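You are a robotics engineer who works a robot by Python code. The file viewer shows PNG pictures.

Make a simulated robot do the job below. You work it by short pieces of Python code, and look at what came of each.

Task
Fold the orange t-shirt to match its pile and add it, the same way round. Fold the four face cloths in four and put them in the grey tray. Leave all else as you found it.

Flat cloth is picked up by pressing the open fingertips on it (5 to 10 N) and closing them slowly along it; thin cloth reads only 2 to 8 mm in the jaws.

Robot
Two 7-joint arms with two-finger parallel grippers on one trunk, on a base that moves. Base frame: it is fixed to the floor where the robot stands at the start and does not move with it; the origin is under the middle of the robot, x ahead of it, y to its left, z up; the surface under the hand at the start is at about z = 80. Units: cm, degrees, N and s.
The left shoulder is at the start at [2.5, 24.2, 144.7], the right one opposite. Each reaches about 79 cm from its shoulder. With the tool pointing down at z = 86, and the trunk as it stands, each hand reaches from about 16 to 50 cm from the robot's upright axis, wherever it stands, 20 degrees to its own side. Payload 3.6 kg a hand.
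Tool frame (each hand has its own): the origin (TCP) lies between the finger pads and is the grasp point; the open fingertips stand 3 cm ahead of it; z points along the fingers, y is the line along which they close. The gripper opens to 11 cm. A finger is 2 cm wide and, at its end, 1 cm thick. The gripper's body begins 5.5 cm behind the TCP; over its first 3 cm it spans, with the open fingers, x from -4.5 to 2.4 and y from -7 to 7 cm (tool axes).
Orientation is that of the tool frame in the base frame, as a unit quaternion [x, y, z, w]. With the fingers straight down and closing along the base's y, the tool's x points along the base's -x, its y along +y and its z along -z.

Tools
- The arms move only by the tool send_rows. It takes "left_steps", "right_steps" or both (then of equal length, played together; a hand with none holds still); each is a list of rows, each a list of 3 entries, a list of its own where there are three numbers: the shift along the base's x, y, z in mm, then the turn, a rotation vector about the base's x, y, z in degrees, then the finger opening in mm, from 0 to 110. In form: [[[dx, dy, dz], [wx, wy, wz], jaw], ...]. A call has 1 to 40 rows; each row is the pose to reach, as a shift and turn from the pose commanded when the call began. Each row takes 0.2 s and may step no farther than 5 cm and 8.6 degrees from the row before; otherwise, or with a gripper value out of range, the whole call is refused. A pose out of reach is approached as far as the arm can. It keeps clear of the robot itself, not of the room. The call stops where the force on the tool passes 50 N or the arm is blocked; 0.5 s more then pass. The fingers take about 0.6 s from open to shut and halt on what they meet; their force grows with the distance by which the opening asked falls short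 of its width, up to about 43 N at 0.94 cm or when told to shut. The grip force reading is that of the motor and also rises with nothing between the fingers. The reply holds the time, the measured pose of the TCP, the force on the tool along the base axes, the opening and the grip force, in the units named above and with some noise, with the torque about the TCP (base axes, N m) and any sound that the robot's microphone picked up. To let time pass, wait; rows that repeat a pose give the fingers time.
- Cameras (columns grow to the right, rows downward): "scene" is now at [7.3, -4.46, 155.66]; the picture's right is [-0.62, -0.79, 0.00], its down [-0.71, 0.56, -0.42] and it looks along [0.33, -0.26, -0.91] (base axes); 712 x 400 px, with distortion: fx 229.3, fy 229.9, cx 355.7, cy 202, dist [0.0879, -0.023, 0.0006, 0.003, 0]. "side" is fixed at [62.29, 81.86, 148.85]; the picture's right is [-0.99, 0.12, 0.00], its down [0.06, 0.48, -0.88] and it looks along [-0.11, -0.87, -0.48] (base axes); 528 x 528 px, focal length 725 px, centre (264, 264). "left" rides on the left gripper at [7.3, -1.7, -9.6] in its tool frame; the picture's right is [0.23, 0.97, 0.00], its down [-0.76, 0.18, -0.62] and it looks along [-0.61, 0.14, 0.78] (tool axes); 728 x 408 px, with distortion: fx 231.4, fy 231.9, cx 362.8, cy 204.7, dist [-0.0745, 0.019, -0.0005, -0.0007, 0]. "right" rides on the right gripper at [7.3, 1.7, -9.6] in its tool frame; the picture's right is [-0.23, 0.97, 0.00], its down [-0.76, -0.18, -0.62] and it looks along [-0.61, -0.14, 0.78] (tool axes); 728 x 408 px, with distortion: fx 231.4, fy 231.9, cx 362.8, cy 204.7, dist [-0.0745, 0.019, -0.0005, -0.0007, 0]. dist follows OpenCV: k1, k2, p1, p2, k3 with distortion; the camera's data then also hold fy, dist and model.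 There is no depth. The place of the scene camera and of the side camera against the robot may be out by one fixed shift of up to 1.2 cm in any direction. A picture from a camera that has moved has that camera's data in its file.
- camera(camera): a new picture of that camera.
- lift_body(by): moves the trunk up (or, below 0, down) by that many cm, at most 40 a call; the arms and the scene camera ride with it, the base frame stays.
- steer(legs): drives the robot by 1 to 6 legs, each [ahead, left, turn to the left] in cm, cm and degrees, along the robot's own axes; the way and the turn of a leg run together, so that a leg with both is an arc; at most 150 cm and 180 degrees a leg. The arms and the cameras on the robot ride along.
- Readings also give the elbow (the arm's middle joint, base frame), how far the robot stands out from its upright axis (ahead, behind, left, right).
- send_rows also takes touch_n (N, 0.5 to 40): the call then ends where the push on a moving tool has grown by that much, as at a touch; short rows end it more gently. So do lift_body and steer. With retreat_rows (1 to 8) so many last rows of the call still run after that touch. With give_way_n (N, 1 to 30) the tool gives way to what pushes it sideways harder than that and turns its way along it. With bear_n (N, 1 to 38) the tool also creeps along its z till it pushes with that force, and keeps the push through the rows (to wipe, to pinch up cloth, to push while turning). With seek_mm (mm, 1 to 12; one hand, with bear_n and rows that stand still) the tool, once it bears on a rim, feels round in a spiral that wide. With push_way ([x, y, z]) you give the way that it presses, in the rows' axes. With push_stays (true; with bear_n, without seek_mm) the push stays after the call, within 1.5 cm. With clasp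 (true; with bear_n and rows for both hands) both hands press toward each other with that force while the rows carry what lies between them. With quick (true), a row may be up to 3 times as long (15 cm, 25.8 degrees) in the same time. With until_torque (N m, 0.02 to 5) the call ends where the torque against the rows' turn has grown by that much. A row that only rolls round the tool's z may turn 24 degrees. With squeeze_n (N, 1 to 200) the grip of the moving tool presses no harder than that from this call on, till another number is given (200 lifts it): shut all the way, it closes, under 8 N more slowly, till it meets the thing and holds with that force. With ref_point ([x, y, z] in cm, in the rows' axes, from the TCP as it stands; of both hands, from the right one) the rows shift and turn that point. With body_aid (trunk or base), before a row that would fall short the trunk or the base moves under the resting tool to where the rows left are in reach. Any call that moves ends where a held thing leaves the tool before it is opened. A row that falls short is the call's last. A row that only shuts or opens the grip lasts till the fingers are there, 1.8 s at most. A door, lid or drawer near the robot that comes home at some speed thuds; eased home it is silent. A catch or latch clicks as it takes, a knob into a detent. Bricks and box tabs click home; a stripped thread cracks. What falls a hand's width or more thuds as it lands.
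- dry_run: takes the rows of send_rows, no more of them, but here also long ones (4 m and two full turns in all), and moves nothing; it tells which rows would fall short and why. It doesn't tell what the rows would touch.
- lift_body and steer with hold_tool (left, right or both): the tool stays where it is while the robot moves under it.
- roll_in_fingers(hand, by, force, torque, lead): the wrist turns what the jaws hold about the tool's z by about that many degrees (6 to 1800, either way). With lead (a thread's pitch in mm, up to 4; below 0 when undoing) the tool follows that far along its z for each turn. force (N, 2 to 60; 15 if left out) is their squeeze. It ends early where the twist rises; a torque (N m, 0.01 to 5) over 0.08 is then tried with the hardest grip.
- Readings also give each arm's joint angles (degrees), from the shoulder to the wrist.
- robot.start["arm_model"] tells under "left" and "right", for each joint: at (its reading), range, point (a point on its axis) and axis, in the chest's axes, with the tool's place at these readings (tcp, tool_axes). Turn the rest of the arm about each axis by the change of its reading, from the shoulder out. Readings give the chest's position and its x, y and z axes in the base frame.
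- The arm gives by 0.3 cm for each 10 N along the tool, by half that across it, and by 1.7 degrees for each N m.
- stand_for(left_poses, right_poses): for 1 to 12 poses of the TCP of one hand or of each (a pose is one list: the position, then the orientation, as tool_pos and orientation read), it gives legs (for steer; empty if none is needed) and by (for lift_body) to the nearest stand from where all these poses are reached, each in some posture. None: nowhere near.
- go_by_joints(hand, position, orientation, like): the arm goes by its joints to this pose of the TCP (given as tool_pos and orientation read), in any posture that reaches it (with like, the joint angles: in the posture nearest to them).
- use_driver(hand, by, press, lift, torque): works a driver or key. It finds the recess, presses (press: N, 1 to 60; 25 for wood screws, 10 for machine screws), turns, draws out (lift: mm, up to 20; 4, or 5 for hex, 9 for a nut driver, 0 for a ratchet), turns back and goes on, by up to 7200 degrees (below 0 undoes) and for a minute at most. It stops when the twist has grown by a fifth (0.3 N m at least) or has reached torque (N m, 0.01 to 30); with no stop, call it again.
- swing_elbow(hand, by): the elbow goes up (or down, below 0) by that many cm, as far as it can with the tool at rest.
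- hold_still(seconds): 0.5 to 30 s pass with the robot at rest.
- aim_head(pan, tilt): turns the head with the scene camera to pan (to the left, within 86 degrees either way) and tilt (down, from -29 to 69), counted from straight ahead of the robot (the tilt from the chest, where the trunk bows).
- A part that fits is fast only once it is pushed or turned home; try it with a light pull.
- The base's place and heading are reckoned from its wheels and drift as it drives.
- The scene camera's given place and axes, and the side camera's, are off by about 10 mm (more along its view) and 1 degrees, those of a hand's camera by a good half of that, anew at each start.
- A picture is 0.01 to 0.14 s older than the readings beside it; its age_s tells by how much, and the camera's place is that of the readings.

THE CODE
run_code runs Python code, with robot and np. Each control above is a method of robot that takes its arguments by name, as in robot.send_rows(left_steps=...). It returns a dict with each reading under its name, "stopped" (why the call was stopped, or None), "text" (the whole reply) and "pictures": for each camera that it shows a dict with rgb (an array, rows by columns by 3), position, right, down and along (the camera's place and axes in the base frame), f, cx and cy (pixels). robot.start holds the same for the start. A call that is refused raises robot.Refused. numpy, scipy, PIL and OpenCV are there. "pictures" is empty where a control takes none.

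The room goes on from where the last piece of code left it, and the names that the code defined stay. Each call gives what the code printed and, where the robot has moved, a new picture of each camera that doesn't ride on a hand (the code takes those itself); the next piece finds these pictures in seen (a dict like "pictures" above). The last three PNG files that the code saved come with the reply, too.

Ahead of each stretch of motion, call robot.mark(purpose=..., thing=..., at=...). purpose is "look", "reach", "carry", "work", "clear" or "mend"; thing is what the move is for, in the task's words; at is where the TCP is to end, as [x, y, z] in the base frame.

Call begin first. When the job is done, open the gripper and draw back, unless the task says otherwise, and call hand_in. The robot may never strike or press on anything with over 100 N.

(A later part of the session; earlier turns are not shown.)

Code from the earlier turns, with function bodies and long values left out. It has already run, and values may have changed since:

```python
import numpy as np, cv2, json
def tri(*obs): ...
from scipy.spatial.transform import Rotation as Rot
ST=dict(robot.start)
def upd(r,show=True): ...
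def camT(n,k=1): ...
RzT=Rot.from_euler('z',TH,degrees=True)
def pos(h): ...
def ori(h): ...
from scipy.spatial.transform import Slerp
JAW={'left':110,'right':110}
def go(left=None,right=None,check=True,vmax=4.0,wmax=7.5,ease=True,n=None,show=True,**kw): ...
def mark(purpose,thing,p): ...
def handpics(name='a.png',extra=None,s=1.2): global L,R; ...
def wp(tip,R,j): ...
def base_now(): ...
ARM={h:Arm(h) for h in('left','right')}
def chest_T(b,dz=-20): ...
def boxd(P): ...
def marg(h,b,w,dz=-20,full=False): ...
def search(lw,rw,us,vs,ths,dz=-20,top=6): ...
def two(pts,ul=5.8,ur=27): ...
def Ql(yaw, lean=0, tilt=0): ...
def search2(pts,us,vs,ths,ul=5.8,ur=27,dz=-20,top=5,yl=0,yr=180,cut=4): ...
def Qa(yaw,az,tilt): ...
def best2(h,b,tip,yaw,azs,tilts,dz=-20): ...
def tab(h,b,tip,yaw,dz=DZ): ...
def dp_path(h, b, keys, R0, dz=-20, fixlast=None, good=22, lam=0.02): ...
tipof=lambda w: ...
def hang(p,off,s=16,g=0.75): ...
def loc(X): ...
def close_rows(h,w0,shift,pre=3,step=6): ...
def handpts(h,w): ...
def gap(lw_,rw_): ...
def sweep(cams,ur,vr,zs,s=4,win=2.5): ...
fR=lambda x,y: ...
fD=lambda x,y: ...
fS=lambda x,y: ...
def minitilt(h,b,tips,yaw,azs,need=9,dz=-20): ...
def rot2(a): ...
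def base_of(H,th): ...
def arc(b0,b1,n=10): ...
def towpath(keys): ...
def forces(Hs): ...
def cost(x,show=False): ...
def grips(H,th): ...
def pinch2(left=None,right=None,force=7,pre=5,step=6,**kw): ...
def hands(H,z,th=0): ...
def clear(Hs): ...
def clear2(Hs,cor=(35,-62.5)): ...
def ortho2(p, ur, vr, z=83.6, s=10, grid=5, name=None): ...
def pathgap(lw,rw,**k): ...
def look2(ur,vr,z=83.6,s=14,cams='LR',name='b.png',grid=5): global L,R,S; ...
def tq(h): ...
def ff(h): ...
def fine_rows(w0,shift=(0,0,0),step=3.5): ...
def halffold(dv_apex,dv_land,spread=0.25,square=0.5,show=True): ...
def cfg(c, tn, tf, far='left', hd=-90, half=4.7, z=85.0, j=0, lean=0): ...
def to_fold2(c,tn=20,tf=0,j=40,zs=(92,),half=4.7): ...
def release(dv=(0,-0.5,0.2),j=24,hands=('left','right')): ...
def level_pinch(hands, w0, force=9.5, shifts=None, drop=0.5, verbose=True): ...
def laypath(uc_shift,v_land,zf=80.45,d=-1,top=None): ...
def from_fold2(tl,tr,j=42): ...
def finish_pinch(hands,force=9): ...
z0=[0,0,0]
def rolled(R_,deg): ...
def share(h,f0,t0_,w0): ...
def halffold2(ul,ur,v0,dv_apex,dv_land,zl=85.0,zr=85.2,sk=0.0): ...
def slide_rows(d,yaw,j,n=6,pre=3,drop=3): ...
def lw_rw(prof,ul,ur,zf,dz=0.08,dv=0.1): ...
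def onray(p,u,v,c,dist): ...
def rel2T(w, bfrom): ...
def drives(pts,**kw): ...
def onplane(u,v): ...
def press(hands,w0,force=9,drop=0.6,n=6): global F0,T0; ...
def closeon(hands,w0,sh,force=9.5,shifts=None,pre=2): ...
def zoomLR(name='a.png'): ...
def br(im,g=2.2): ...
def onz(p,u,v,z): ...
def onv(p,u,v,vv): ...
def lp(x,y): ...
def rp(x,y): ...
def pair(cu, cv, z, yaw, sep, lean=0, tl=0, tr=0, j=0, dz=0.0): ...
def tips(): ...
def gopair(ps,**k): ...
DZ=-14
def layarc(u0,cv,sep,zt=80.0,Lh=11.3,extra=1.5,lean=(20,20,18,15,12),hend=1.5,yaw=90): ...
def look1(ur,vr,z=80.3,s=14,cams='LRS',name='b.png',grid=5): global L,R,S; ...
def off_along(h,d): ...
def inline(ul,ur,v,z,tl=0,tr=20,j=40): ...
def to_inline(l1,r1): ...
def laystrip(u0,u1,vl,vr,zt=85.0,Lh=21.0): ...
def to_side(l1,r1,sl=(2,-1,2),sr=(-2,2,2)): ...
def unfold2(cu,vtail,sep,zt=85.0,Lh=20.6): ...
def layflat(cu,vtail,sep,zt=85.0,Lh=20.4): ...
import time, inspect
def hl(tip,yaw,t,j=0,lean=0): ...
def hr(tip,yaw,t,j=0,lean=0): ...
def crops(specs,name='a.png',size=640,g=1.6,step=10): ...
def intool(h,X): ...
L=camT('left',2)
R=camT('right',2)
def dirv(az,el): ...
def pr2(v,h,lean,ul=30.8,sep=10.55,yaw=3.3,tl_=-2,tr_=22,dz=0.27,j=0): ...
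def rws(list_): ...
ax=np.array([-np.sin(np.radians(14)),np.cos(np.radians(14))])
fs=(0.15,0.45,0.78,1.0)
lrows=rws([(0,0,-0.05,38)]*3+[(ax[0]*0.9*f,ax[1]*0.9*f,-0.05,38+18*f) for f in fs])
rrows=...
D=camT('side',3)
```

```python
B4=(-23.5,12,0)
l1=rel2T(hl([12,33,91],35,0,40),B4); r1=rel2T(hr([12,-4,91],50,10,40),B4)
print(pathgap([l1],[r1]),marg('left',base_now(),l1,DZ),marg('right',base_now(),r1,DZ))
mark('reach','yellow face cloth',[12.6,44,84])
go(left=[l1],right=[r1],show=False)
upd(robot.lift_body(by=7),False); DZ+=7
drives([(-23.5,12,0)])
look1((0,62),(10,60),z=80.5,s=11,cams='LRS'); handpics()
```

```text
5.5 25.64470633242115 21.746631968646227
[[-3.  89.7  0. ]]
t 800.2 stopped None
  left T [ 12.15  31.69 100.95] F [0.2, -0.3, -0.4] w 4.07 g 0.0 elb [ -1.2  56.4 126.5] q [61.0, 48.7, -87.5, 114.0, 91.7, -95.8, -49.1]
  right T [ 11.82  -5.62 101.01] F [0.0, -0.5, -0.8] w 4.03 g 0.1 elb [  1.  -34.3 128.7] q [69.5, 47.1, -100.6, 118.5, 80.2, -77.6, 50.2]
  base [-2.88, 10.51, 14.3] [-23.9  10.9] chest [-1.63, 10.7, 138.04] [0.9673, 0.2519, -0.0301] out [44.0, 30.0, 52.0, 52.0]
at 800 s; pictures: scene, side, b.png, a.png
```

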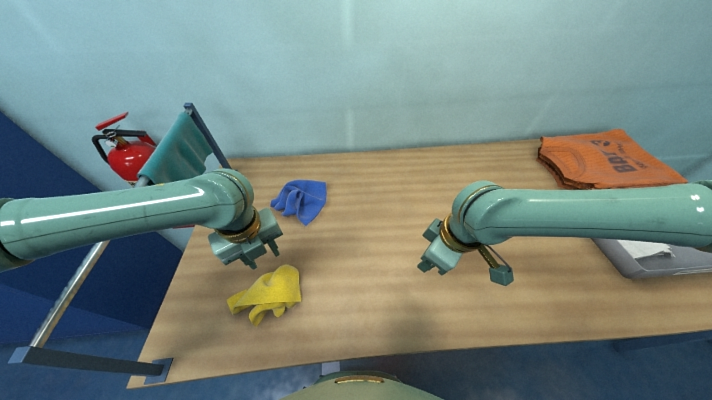

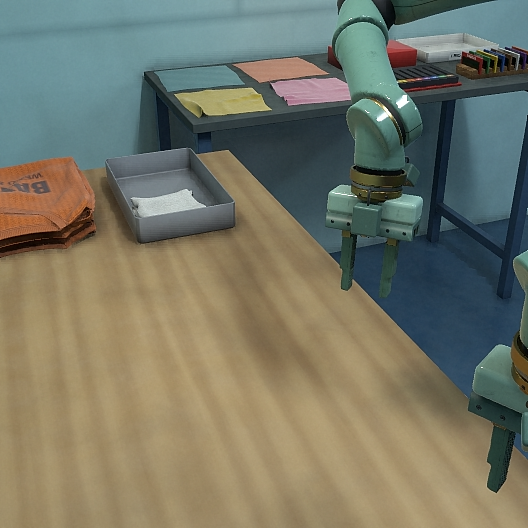

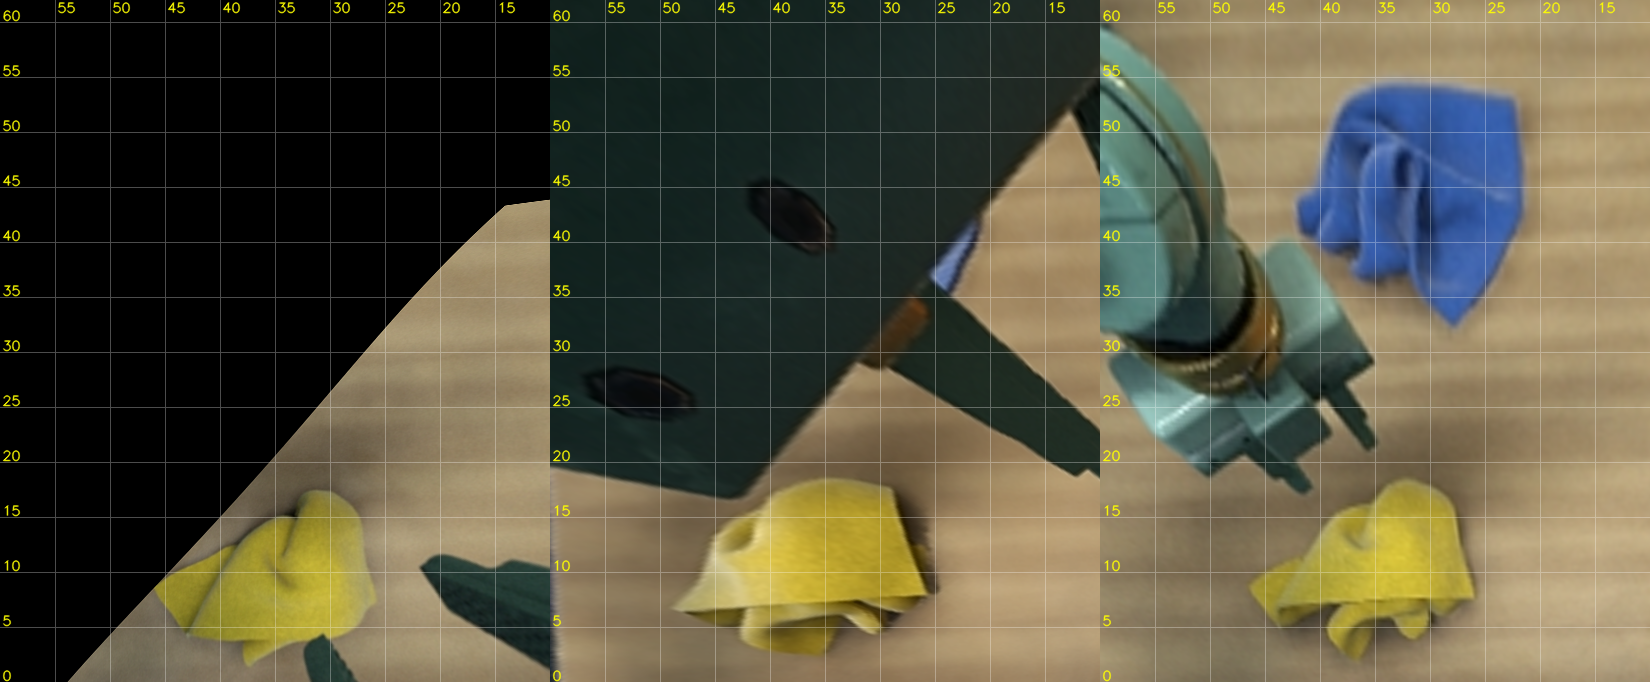

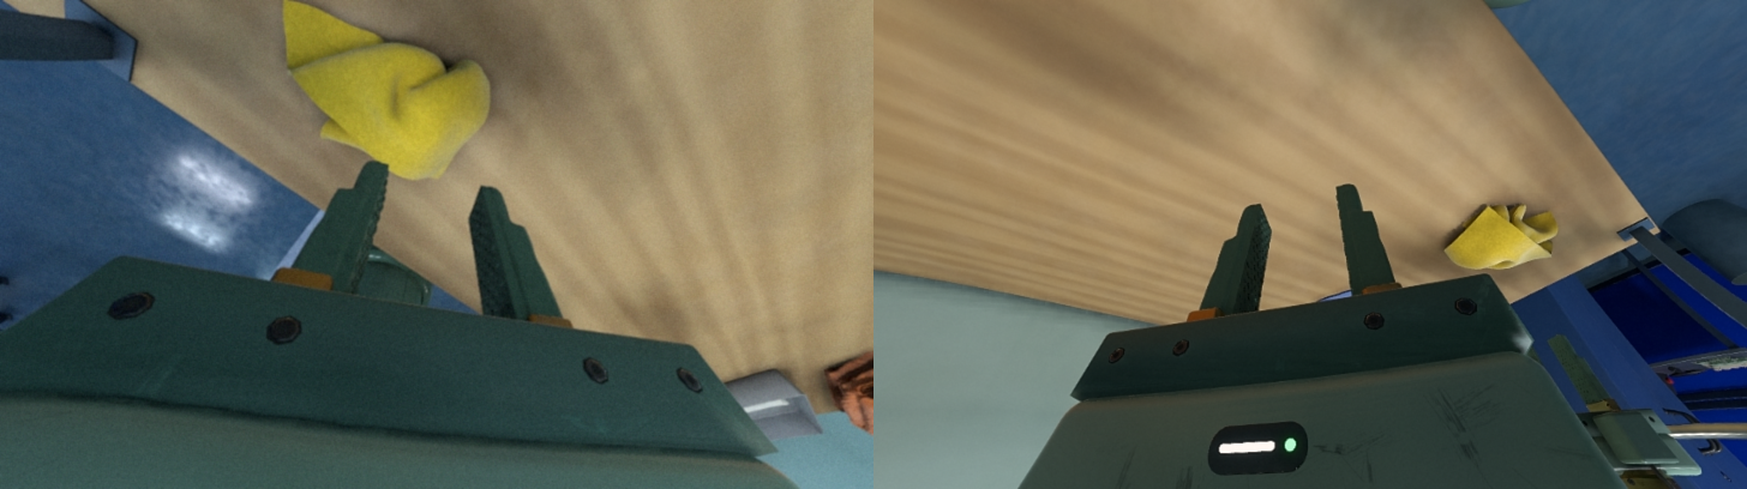

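```python
L=camT('left',6); R=camT('right',6); S=camT('scene',6)
crops([(L,(322,80),95),(R,(523,198),55),(S,(264,295),42),(S,(298,202),36)],g=[1.4,1.4,1.4,1.6],size=700)
```

```text
at 800 s; pictures: a.png
```

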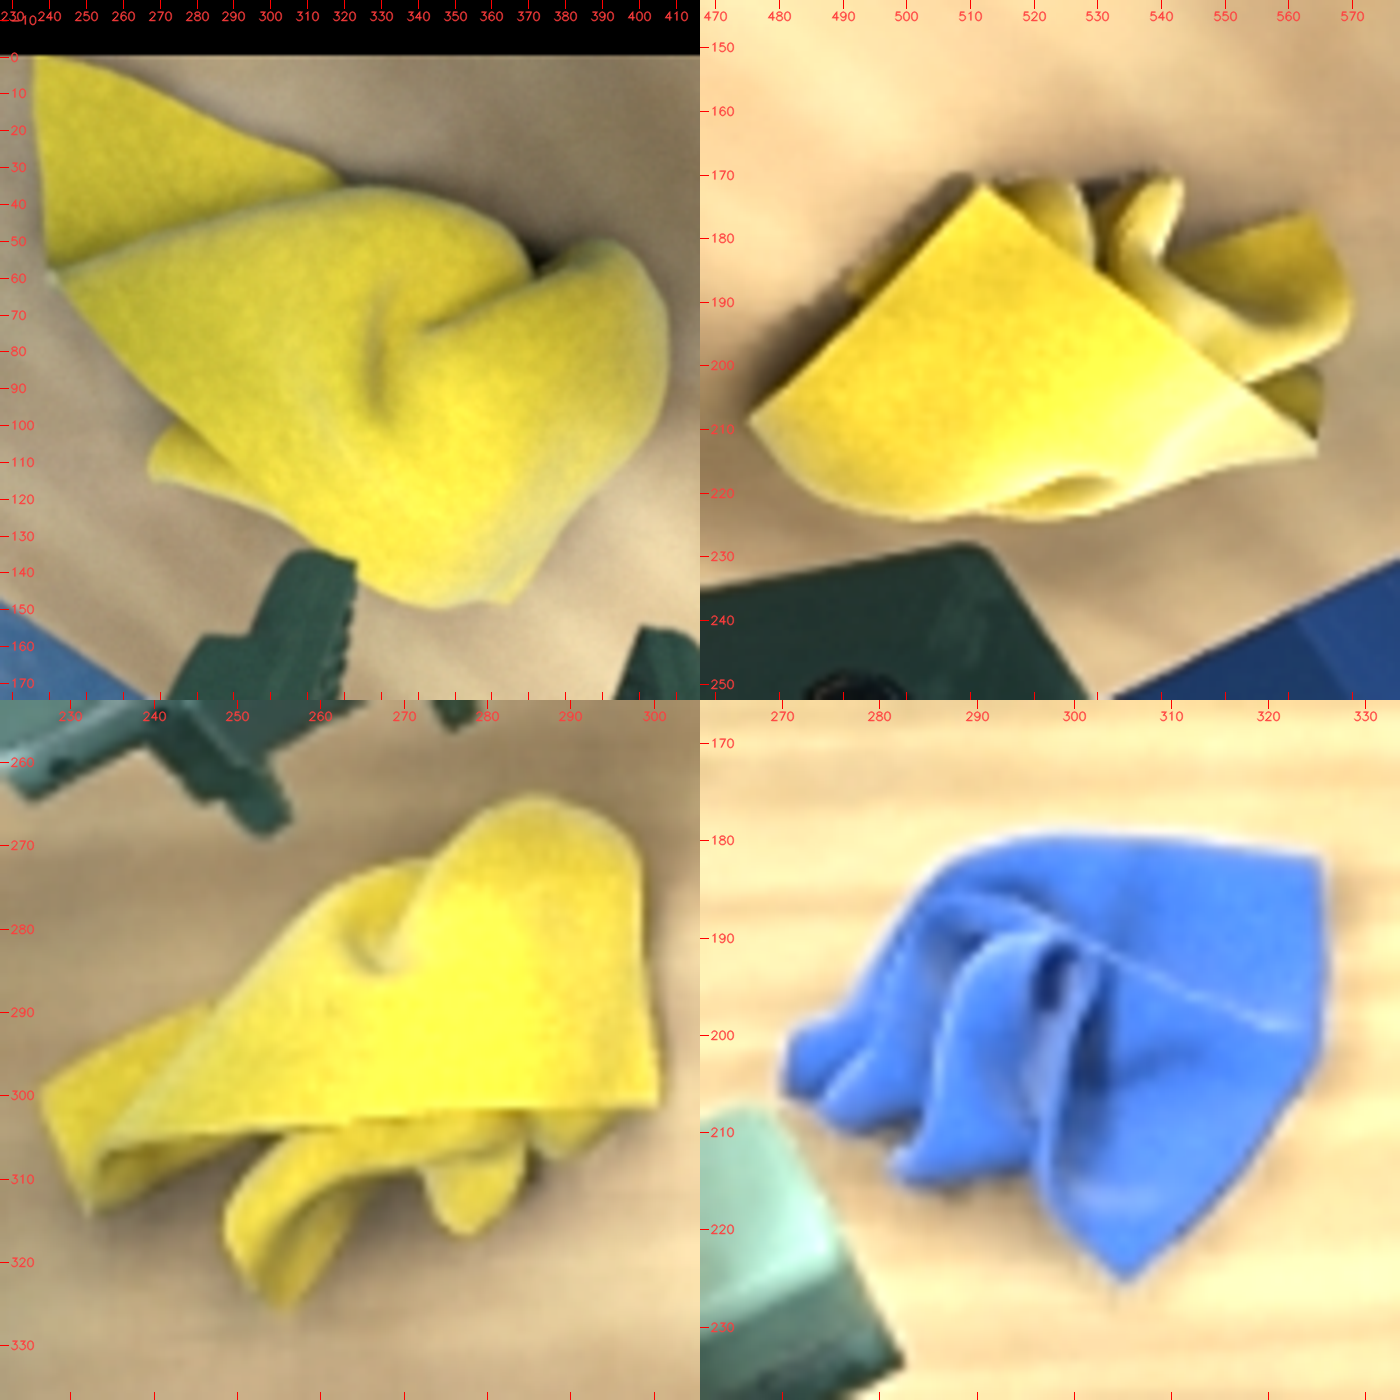

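```python
print('P',tri((L,365,148),(R,512,171),(S,300.5,301)))
print('fold',tri((L,239,59),(R,564,212),(S,233,306)))
print('Q',onz(L,236,0,80.3),onz(S,226.5,299,80.3)); 
for uv in [(239,56),(320,34),(280,18)]: print(uv,np.round(onz(L,*uv,80.3),1))
print('top roll',tri((L,330,36),(S,263,274)))
# rail: post top and bar
print('post top',onz(S,22,352,109.8),'plate',onz(S,158,371,80.5),'bar',onz(S,100,246,108.6),onz(S,143,181,108.6),onz(S,190,106,109.8))
def armclear(h,b,w,dz,bar):
    c,Rc=chest_T(b,dz); a=ARM[h]; p=Rc.inv().apply(np.array(w[0],float)-c); Rm_=(Rc.inv()*w[1]).as_matrix()
    d,r=a.ik(p,Rm_); Q,E,W=r; ok=(Q[:,5]<0)&(np.minimum(Q-a.rng[:,0],a.rng[:,1]-Q).min(1)>0)
    Ew=c+Rc.apply(E[ok]); Ww=c+Rc.apply(W if W.ndim==1 else W[0]); out=[]
    for e,q in zip(Ew,Q[ok]):
        pts=e+(Ww-e)*np.linspace(0,1,12)[:,None]; out.append((np.round(e,0),round(float(np.linalg.norm(pts[:,None]-bar[None],axis=2).min()),1),np.round(q)))
    return Ww,out
p0=onz(S,22,352,109.8); p1=onz(S,143,181,108.6); bar=np.array([[p0[0]+(p1[0]-p0[0])*f,p0[1]+(p1[1]-p0[1])*f,108.8] for f in np.linspace(-0.05,1.8,60)]+[[p0[0],p0[1],z] for z in np.linspace(80,108,15)])
Ww,out=armclear('left',base_now(),hl([8.8,43.5,80.7],27,20),DZ,bar); print(Ww)
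for o in out[::max(1,len(out)//10)]: print(o)
```

```text
P (array([ 7.701551  , 25.89702894, 80.50698135]), [0.23548275624762788, 0.2675918112080476, 0.12525130705379559])
fold (array([ 5.99971376, 42.37981408, 83.59034667]), [0.42082559160534216, 0.40927865104416034, 0.2716331591459163])
Q [ 8.51742947 46.09701073 80.3       ] [ 8.87033702 46.57683465 80.3       ]
(239, 56) [ 4.4 43.3 80.3]
(320, 34) [12.5 38.5 80.3]
(280, 18) [10.5 42.2 80.3]
top roll (array([13.81733667, 37.11962652, 84.37783102]), [0.43101967635826594, 0.4310196763582462])
post top [ -5.68388362  56.64697224 109.8       ] plate [-6.30777198 56.45410047 80.5       ] bar [ 10.89192809  57.70704728 108.6       ] [ 27.08732289  58.91450054 108.6       ] [ 56.50677196  60.03237803 109.8       ]
[  2.09169101  40.08129247 101.37231493]
(array([-26.,  42., 108.]), 16.1, array([ -14.,   13.,   -3.,  100.,   23.,  -78., -123.]))
(array([-25.,  47., 109.]), 14.1, array([ -12.,   24.,  -13.,  100.,   26.,  -78., -110.]))
(array([-23.,  52., 111.]), 11.1, array([ -8.,  34., -25., 100.,  29., -76., -98.]))
(array([-19.,  55., 114.]), 8.0, array([ -0.,  44., -41., 100.,  32., -74., -85.]))
(array([-15.,  58., 117.]), 6.0, array([ 12.,  51., -60., 100.,  34., -71., -73.]))
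(array([-11.,  59., 120.]), 6.2, array([ 30.,  54., -84., 100.,  34., -67., -61.]))
(array([ -6.,  58., 122.]), 7.9, array([  48.,   53., -109.,  100.,   34.,  -63.,  -49.]))
(array([ -2.,  57., 125.]), 9.7, array([  63.,   47., -131.,  100.,   33.,  -58.,  -35.]))
(array([-23.,  26., 108.]), 18.3, array([  -6.,  -19.,   29.,  100.,   10.,  -74., -163.]))
(array([-25.,  31., 107.]), 18.2, array([ -11.,   -9.,   18.,  100.,   14.,  -77., -149.]))
(array([-26.,  36., 107.]), 17.4, array([ -13.,    2.,    7.,  100.,   18.,  -78., -136.]))
at 800 s; pictures: none, as the robot has not moved
```

```python
for bb in [(-24,2,0),(-24,-2,0),(-24,2,10),(-26,0,12)]:
    w=hl([8.9,43.1,80.7],27,5)
    Ww,out=armclear('left',bb,w,DZ,bar); print(bb,np.round(Ww),round(marg('left',bb,w,DZ)))
    print('   ',[(list(map(int,o[0])),o[1]) for o in out[::max(1,len(out)//8)]])
```

```text
(-24, 2, 0) [  7.  42. 103.] 51
    [([-21, 38, 109], 16.3), ([-19, 46, 113], 12.2), ([-14, 51, 120], 9.9), ([-7, 52, 126], 11.3), ([8, 25, 126], 16.5), ([4, 19, 120], 16.5), ([-3, 17, 114], 16.5), ([-15, 25, 107], 16.5), ([-20, 33, 107], 16.5)]
(-24, -2, 0) [  7.  42. 103.] 45
    [([-20, 36, 109], 16.5), ([-19, 43, 114], 13.8), ([-15, 48, 121], 12.0), ([-8, 49, 127], 12.8), ([8, 26, 127], 16.5), ([6, 20, 121], 16.5), ([0, 17, 114], 16.5), ([-13, 22, 107], 16.5), ([-18, 29, 107], 16.5)]
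(-24, 2, 10) [  7.  42. 103.] 41
    [([-21, 36, 108], 16.5), ([-21, 42, 111], 14.6), ([-19, 47, 115], 11.7), ([-15, 50, 119], 10.4), ([-11, 51, 124], 11.4), ([-6, 49, 128], 12.9), ([4, 26, 126], 16.5), ([2, 21, 122], 16.5), ([-16, 26, 108], 16.5), ([-19, 32, 107], 16.5)]
(-26, 0, 12) [  7.  42. 103.] 31
    [([-20, 35, 109], 16.5), ([-20, 41, 113], 14.7), ([-17, 46, 118], 12.3), ([-12, 48, 123], 12.7), ([-6, 45, 128], 14.2), ([0, 23, 123], 16.5), ([-4, 20, 118], 16.5), ([-14, 23, 110], 16.5), ([-18, 29, 108], 16.5)]
at 800 s; pictures: none, as the robot has not moved
```

```python
mark('reach','yellow face cloth',[8.9,43.3,83.5])
drives([(-24,-1,0)])
l1=hl([8.5,44.0,85.5],27,4,35)
go(left=[hl([9.5,38,92],30,3,38),l1])
look1((-2,22),(34,54),z=80.4,s=30,cams='LS',grid=1); handpics()
```

```text
[[ -0.1 -11.9   0.1]]
t 801.9 stopped None
  left T [ 12.09  19.73 101.  ] F [0.1, -0.3, -0.1] w 4.07 g 0.1 elb [ -1.2  44.6 126.5] q [61.0, 48.7, -87.5, 114.0, 91.7, -95.8, -49.1]
  right T [ 11.73 -17.62 100.97] F [0.3, -0.7, -0.6] w 4.03 g 0.1 elb [  0.8 -46.2 128.7] q [69.5, 47.1, -100.6, 118.5, 80.2, -77.6, 50.1]
  base [-0.11, -1.08, 14.8] [-24.1  -1. ] chest [1.3, -0.97, 138.05] [0.9673, 0.252, -0.0302] out [44.0, 30.0, 52.0, 52.0]
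t 804.5 stopped None
  left T [ 8.29 44.05 88.49] F [0.3, 0.0, -0.2] w 3.47 g 0.0 elb [-12.2  51.4 127.7] q [41.2, 69.7, -86.2, 91.4, 77.0, -53.0, -106.2]
  right T [ 11.74 -17.45 101.  ] F [0.2, -0.7, -0.4] w 4.03 g 0.1 elb [  0.8 -46.  128.7] q [69.5, 47.1, -100.6, 118.5, 80.2, -77.6, 50.2]
  base [-0.12, -1.04, 14.8] [-24.1  -1. ] chest [1.26, -0.8, 138.04] [0.9672, 0.2521, -0.0301] out [40.0, 30.0, 59.0, 52.0]
   {"left joints allow a turn about the tool's z of": [60.0, -280.0]}
at 804 s; pictures: scene, side, b.png, a.png
```

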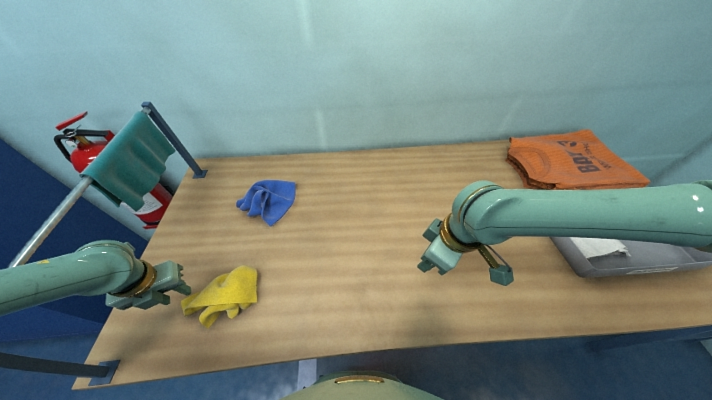

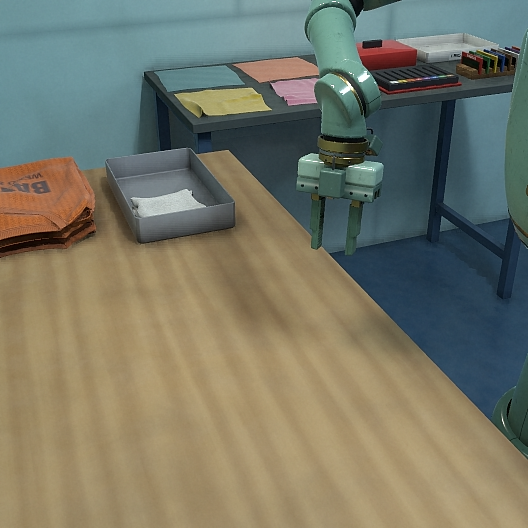

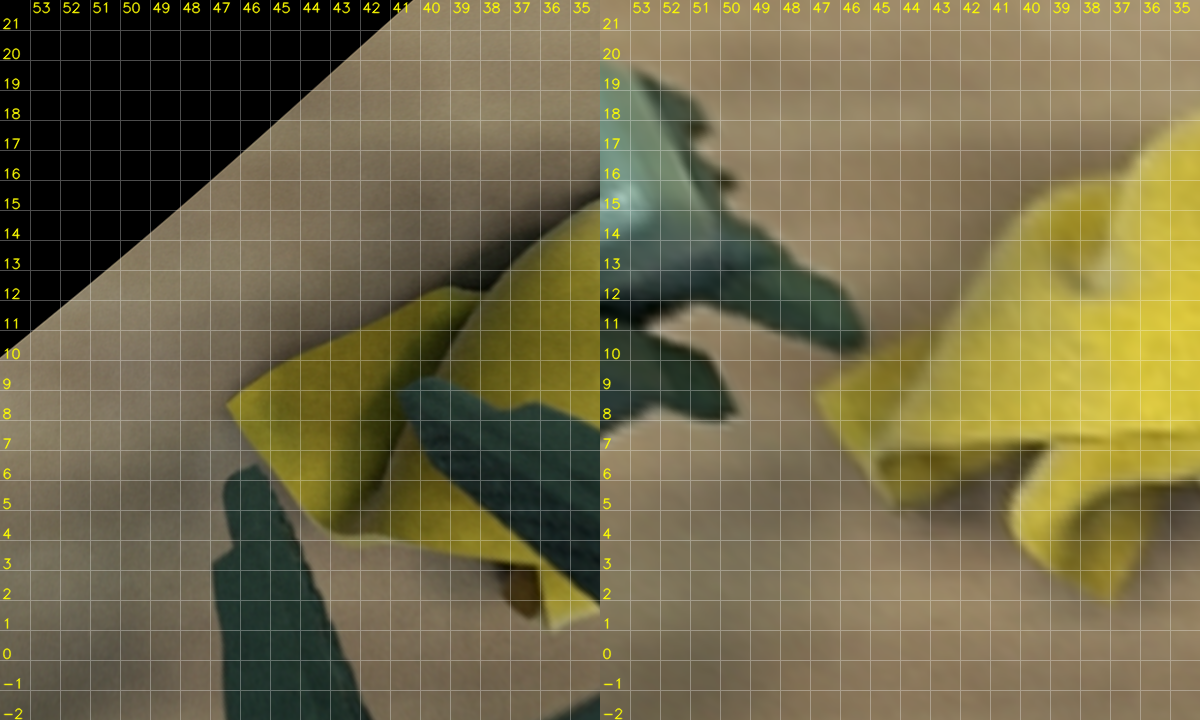

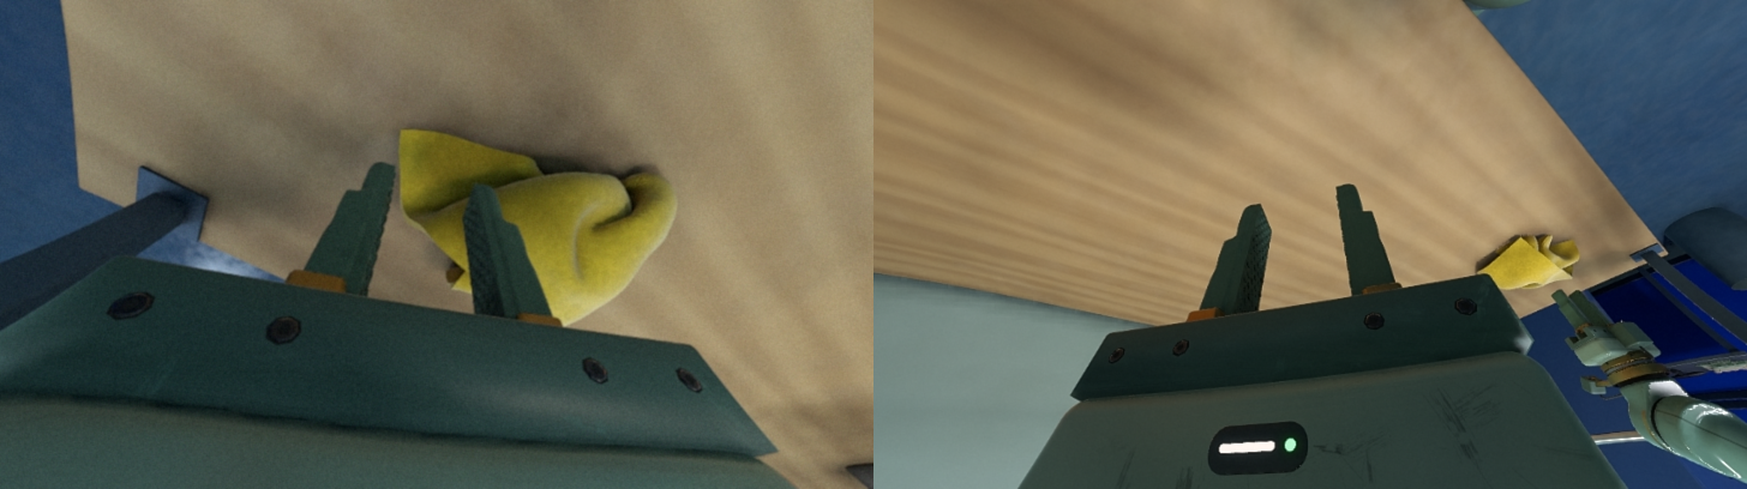

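```python
b=base_now()
for bb in (b,(b[0],4,0),(b[0],8,0)):
    print(np.round(bb),[(t,round(marg('right',bb,hr([9.9,27.3,80.7],102,t),DZ))) for t in (0,10,20,30)])
print([(t,round(gap(hl([8.9,43.1,80.7],27,4),hr([9.9,27.3,80.7],102,t)),1)) for t in (0,10,20,30)])
```

```text
[-24.  -1.   0.] [(0, -40), (10, -31), (20, -24), (30, -20)]
[-24.   4.   0.] [(0, -26), (10, -17), (20, -12), (30, -9)]
[-24.   8.   0.] [(0, -14), (10, -7), (20, -2), (30, 1)]
[(0, np.float64(2.6)), (10, np.float64(5.1)), (20, np.float64(7.0)), (30, np.float64(8.8))]
at 804 s; pictures: none, as the robot has not moved
```

```python
Rq=rolled(hl([0,0,0],28,4)[1],-0.3)
al=np.array([0.476,-0.879,0]); c=np.array([8.95,43.06,80.9])
mark('reach','yellow face cloth',c+[0,0,2.4])
go(left=[wp(c-al*1.4+[0.3,0.2,1.2],Rq,35),wp(c,Rq,35)],vmax=2.5,show=False)
sh=press(('left',),35,9,0.7)
closeon(('left',),35,sh)
handpics(); zoomLR('b.png')
```

```text
{'left': (np.float64(9.2), np.float64(0.39), np.float64(83.22))}
stopped None [('left', 0.41, 28.8)] t 816.0
at 816 s; pictures: scene, side, a.png, b.png
```

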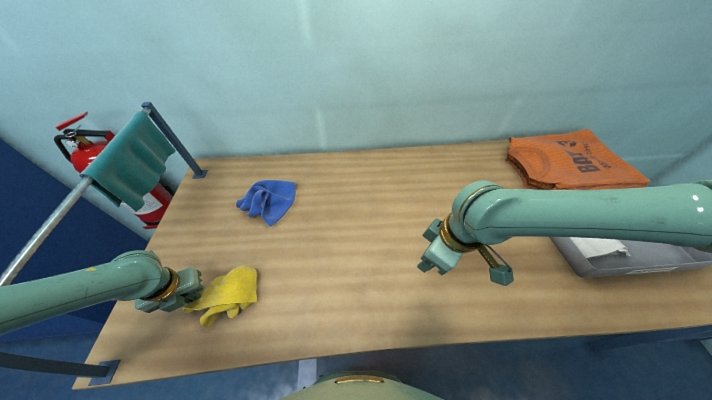

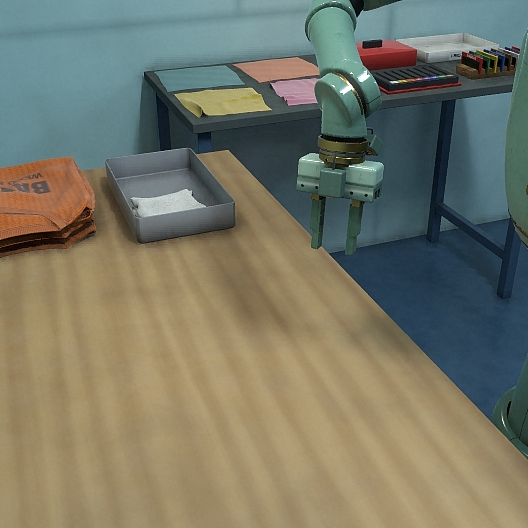

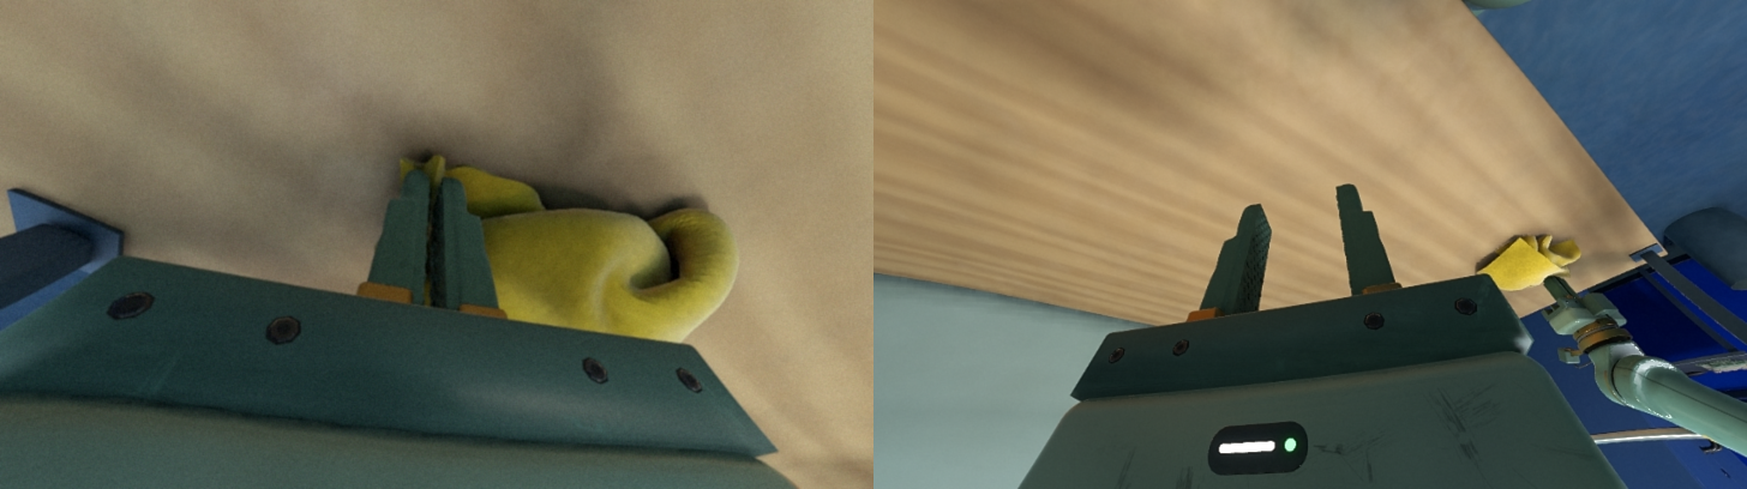

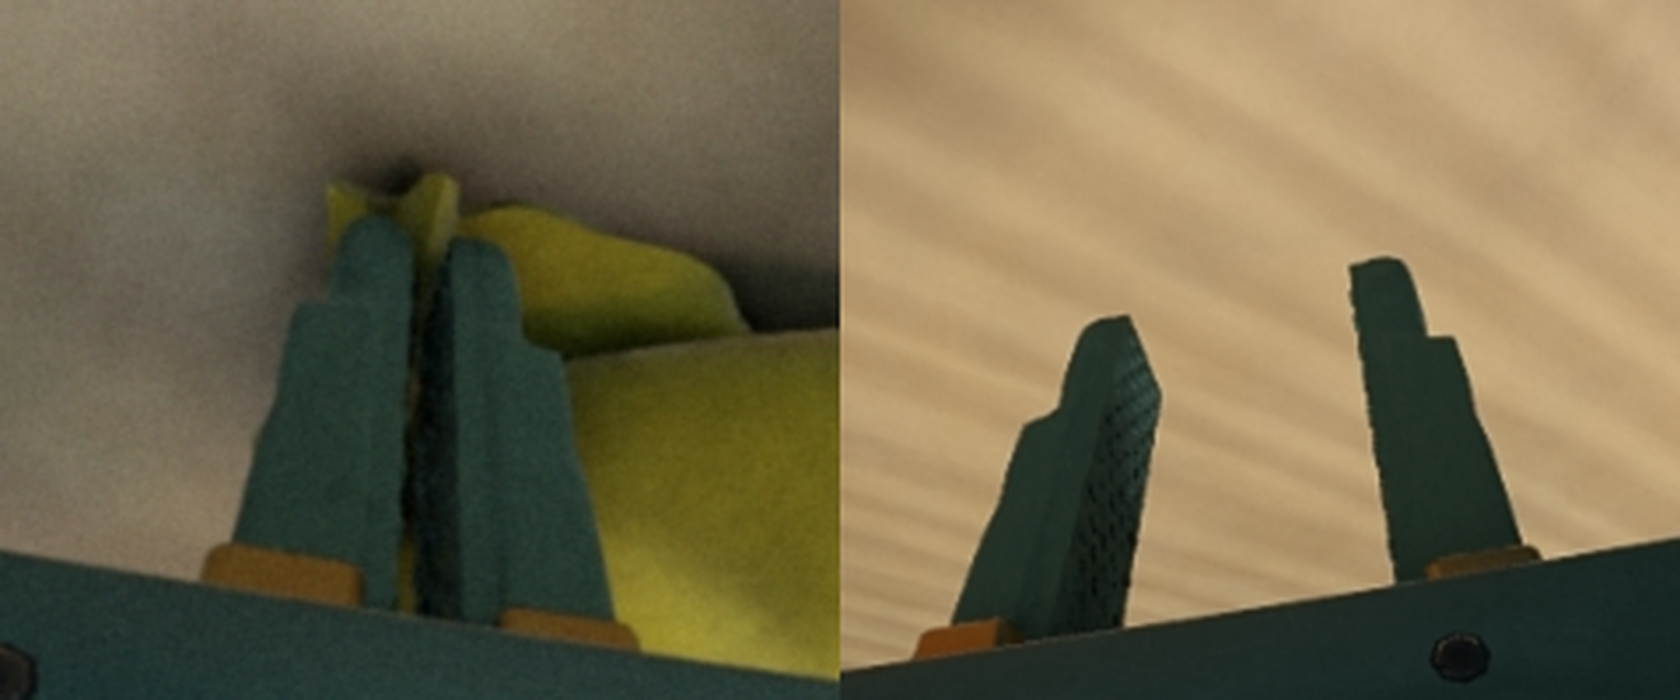

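```python
tl=tips()[0]
lw=[hl(tl+[0.3,-0.5,4],30,4),hl([13,33,100],65,2),hl([17,17,112],110,-4),hl([18,4,116.5],150,-10)]
r1=hr([11,-15,102],70,55,40)
rw=[(pos('right')+(r1[0]-pos('right'))*f,Slerp([0,1],Rot.concatenate([ori('right'),r1[1]]))(f),40) for f in (0.05,0.35,0.7)]+[r1]
print([round(marg('left',b,w,DZ)) for w in lw],round(marg('right',b,r1,DZ)),pathgap(lw,rw))
mark('work','yellow face cloth: lift it by a corner to open it',lw[-1][0])
go(left=lw,right=rw,vmax=3.5,wmax=7)
L=camT('left',4); R=camT('right',4); S=camT('scene',4); D=camT('side',4)
crops([(L,(360,110),110),(R,(360,140),110),(S,(345,220),90),(D,(330,250),170)],g=1.4,step=20)
```

```text
[54, 31, 31, 35] 24 23.7
t 821.4 stopped None
  left T [ 17.43   4.21 118.98] F [1.0, -0.7, -1.8] w 0.39 g 26.8 elb [  8.4  34.3 137.6] q [91.0, 26.1, -89.6, 110.0, 112.7, -101.1, 85.3]
  right T [ 10.12 -17.3  103.69] F [0.3, -1.2, -1.5] w 4.03 g 0.0 elb [ -7.9 -52.8 130.1] q [62.9, 66.9, -106.2, 120.2, 90.5, -9.0, -33.9]
  base [-0.12, -1.04, 14.8] [-24.1  -1. ] chest [1.25, -0.82, 137.97] [0.9672, 0.2521, -0.0304] out [45.0, 30.0, 41.0, 59.0]
   {"left joints allow a turn about the tool's z of": [280.0, -90.0], "right joints allow a turn about the tool's z of": [280.0, -130.0]}
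at 832 s; pictures: scene, side, a.png
```

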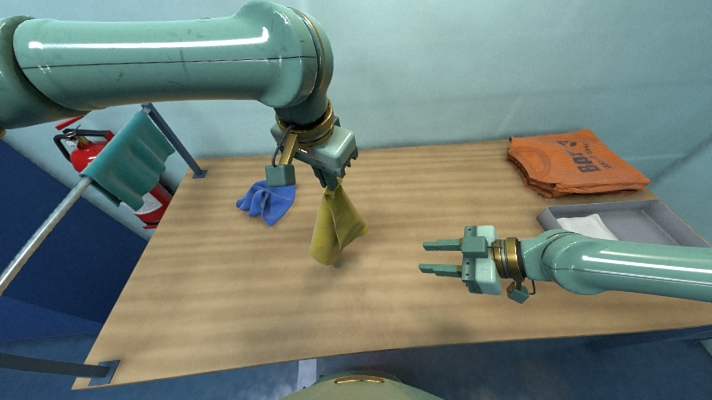

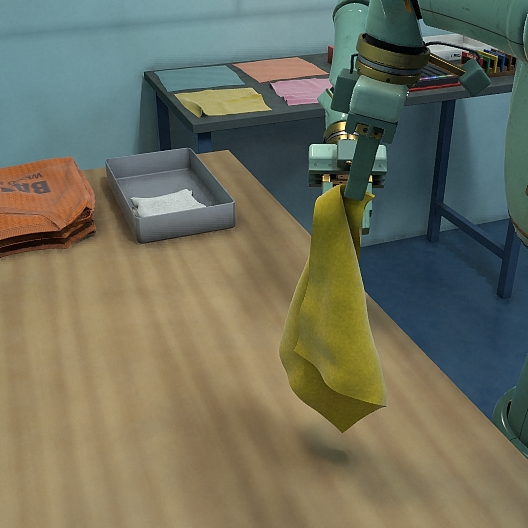

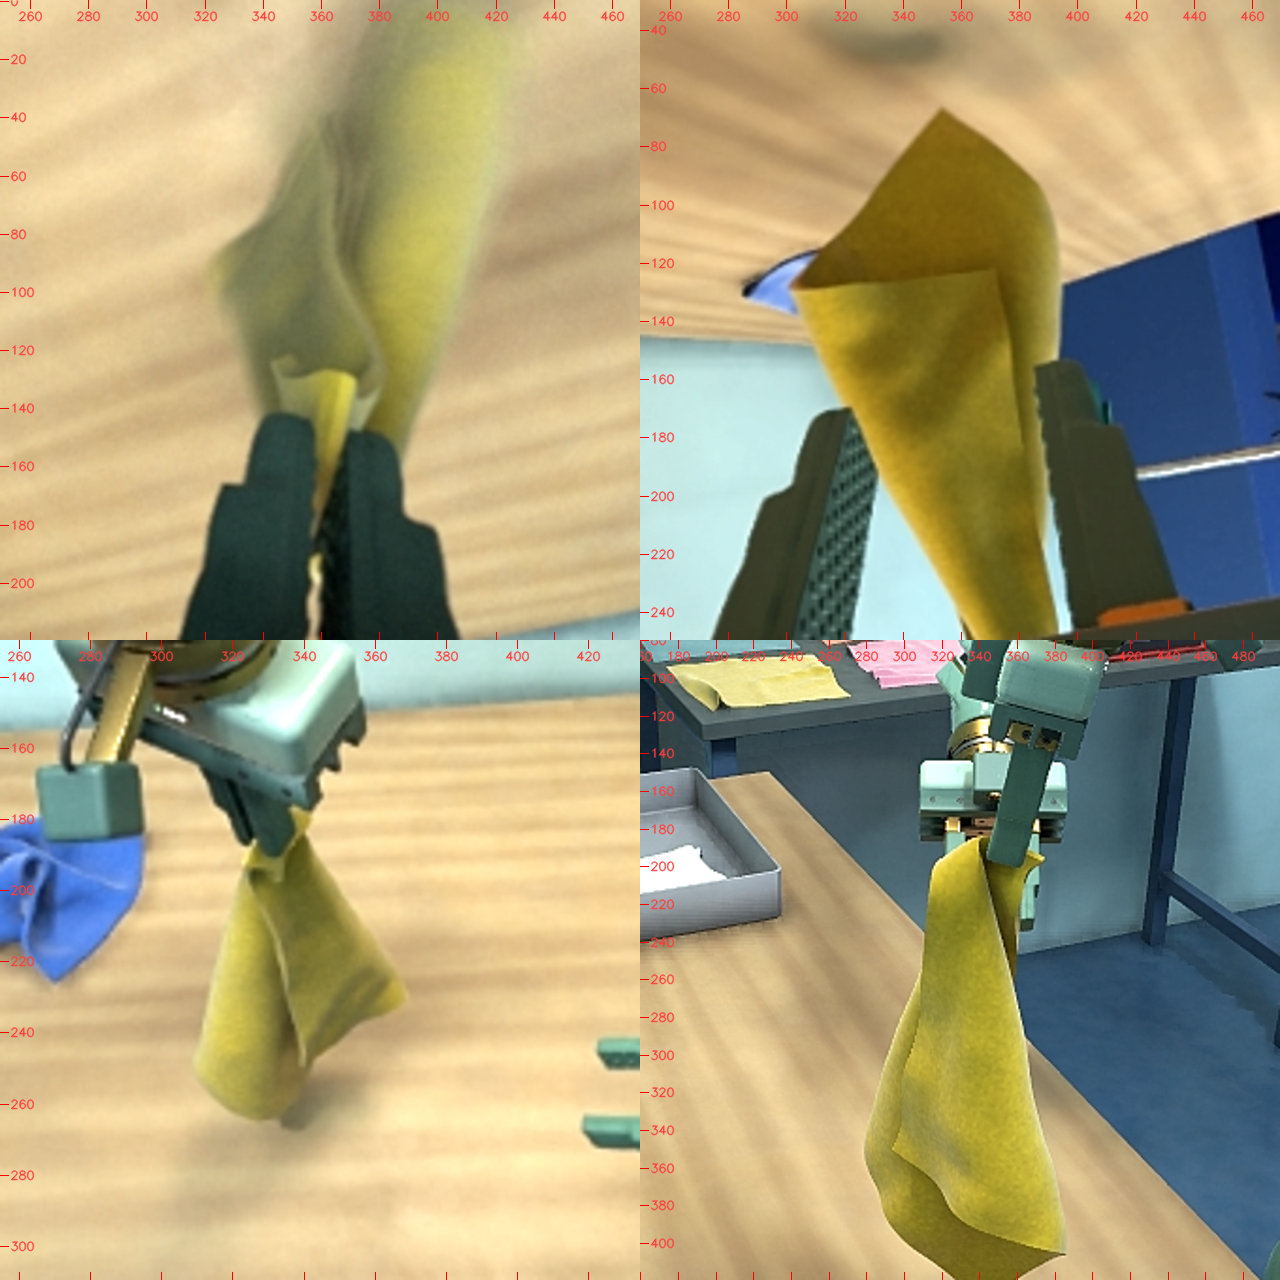

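```python
L=camT('left',3); R=camT('right',3); S=camT('scene',3); D=camT('side',3)
crops([(L,(370,80),80),(R,(350,140),80),(S,(340,225),50),(D,(330,330),110)],g=1.4,step=10); print(robot.camera(camera='scene')['text'][:200])
```

```text
taken
at 832 s; pictures: a.png
```

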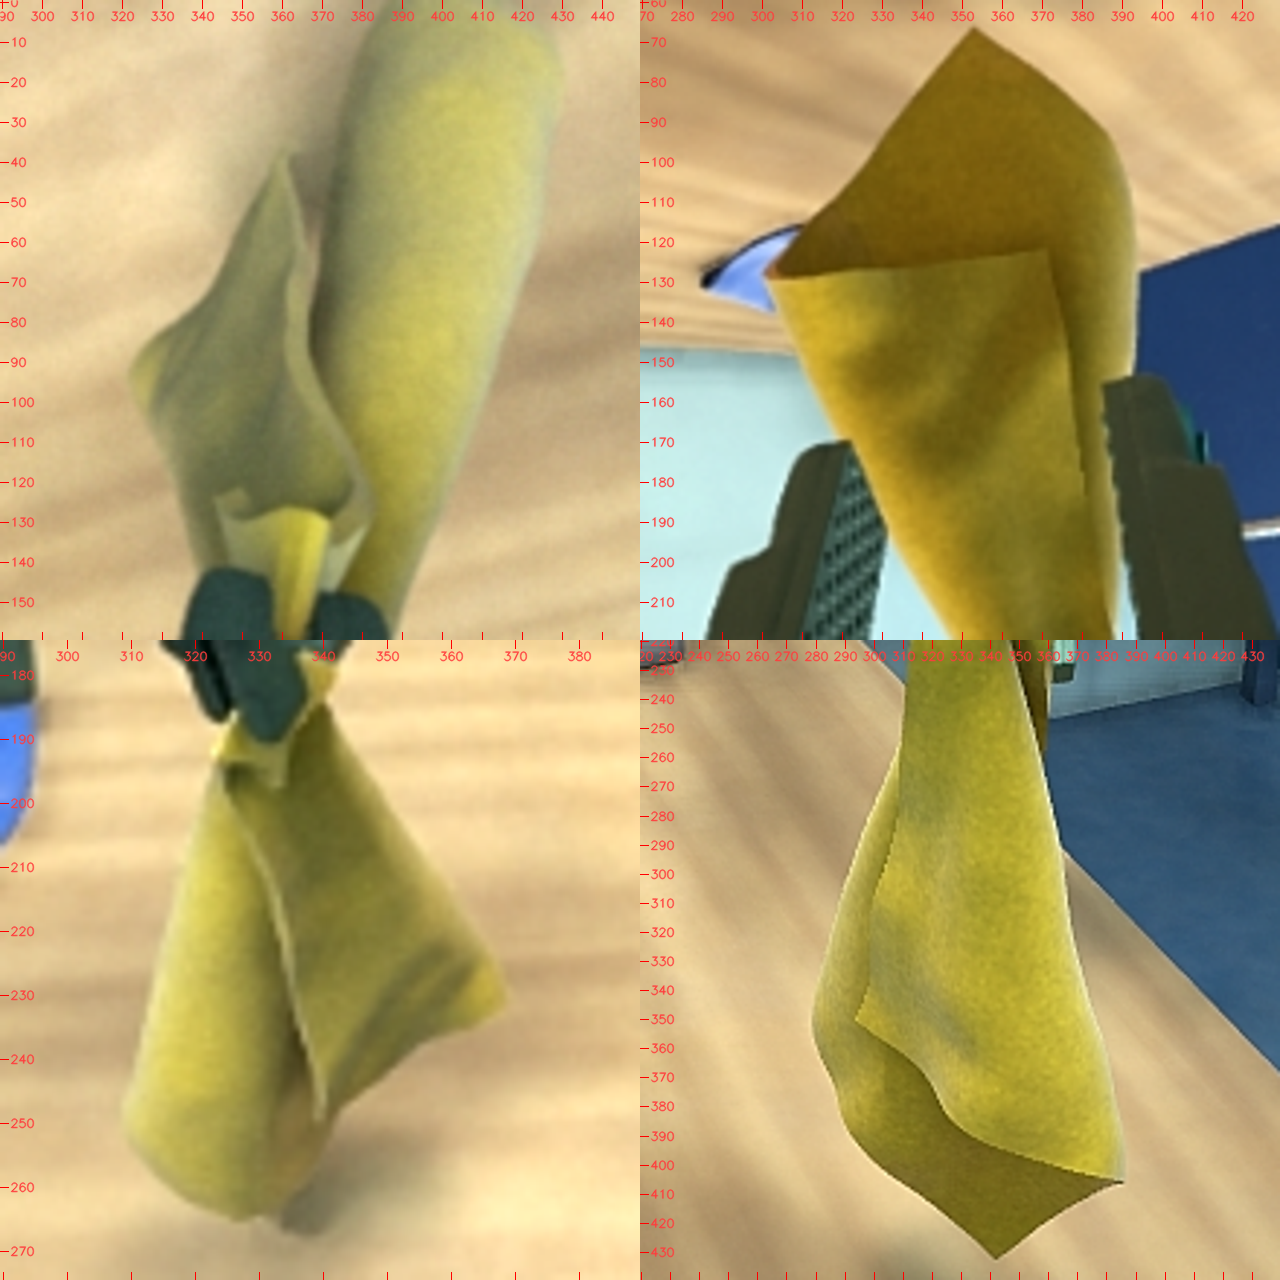

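```python
A=tips()[0]; print(A)
print('E',tri((R,371,122),(S,339.5,249.5),(L,361,37)))
print('fold2',tri((R,301,128),(S,369,230),(L,321,93),(D,280,352)))
print('C',tri((R,353,66),(D,342,432)))
print('fold1',tri((S,318,262),(D,386,406)))
for vv in (4,6,8,10,12): X=onv(D,294,350,vv); print(np.round(X,1),round(np.linalg.norm(X-A),1))
```

```text
[ 17.88048954   3.92625392 116.0279681 ]
E (array([16.66430218,  3.02513665, 93.18471617]), [0.022571867072082027, 0.10171804432272136, 0.09408784326354228])
fold2 (array([24.38608295, -5.35630022, 91.77593343]), [1.8504064167206384, 0.7605400303411539, 2.2512702681228056, 3.752090872562844])
C (array([20.45744585,  2.95504013, 83.54138775]), [2.5104863115426648, 2.5104863115426714])
fold1 (array([17.17482593,  7.40828525, 89.13013698]), [2.5250345613970673, 2.5250345613970735])
[ 30.6   4.  100. ] 20.4
[ 31.5   6.  101.6] 19.9
[ 32.3   8.  103.2] 19.7
[ 33.2  10.  104.8] 19.9
[ 34.1  12.  106.4] 20.5
at 832 s; pictures: none, as the robot has not moved
```

```python
mark('reach','yellow face cloth: next corner',[19,-5,97])
r1=hr([14,-15,99.5],72,62,36)
go(left=[hl(A,40,-10)],right=[r1],wmax=5,show=False)
robot.hold_still(seconds=1.5)
def fourviews(cl=(370,80),cr=(360,130),cs=(350,225),cd=(330,320),hw=(85,90,55,120),k=2,g=1.4):
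    global L,R,S,D
    L=camT('left',k); R=camT('right',k); S=camT('scene',k); D=camT('side',k)
    crops([(L,cl,hw[0]),(R,cr,hw[1]),(S,cs,hw[2]),(D,cd,hw[3])],g=g,step=10)
for i in range(3): robot.camera(camera='left'); time.sleep(0.5)
fourviews()
print(ST['right_joint angles'])
```

```text
[34.1, 60.9, -73.1, 105.3, 137.0, -24.6, -81.7]
at 839 s; pictures: scene, side, a.png
```

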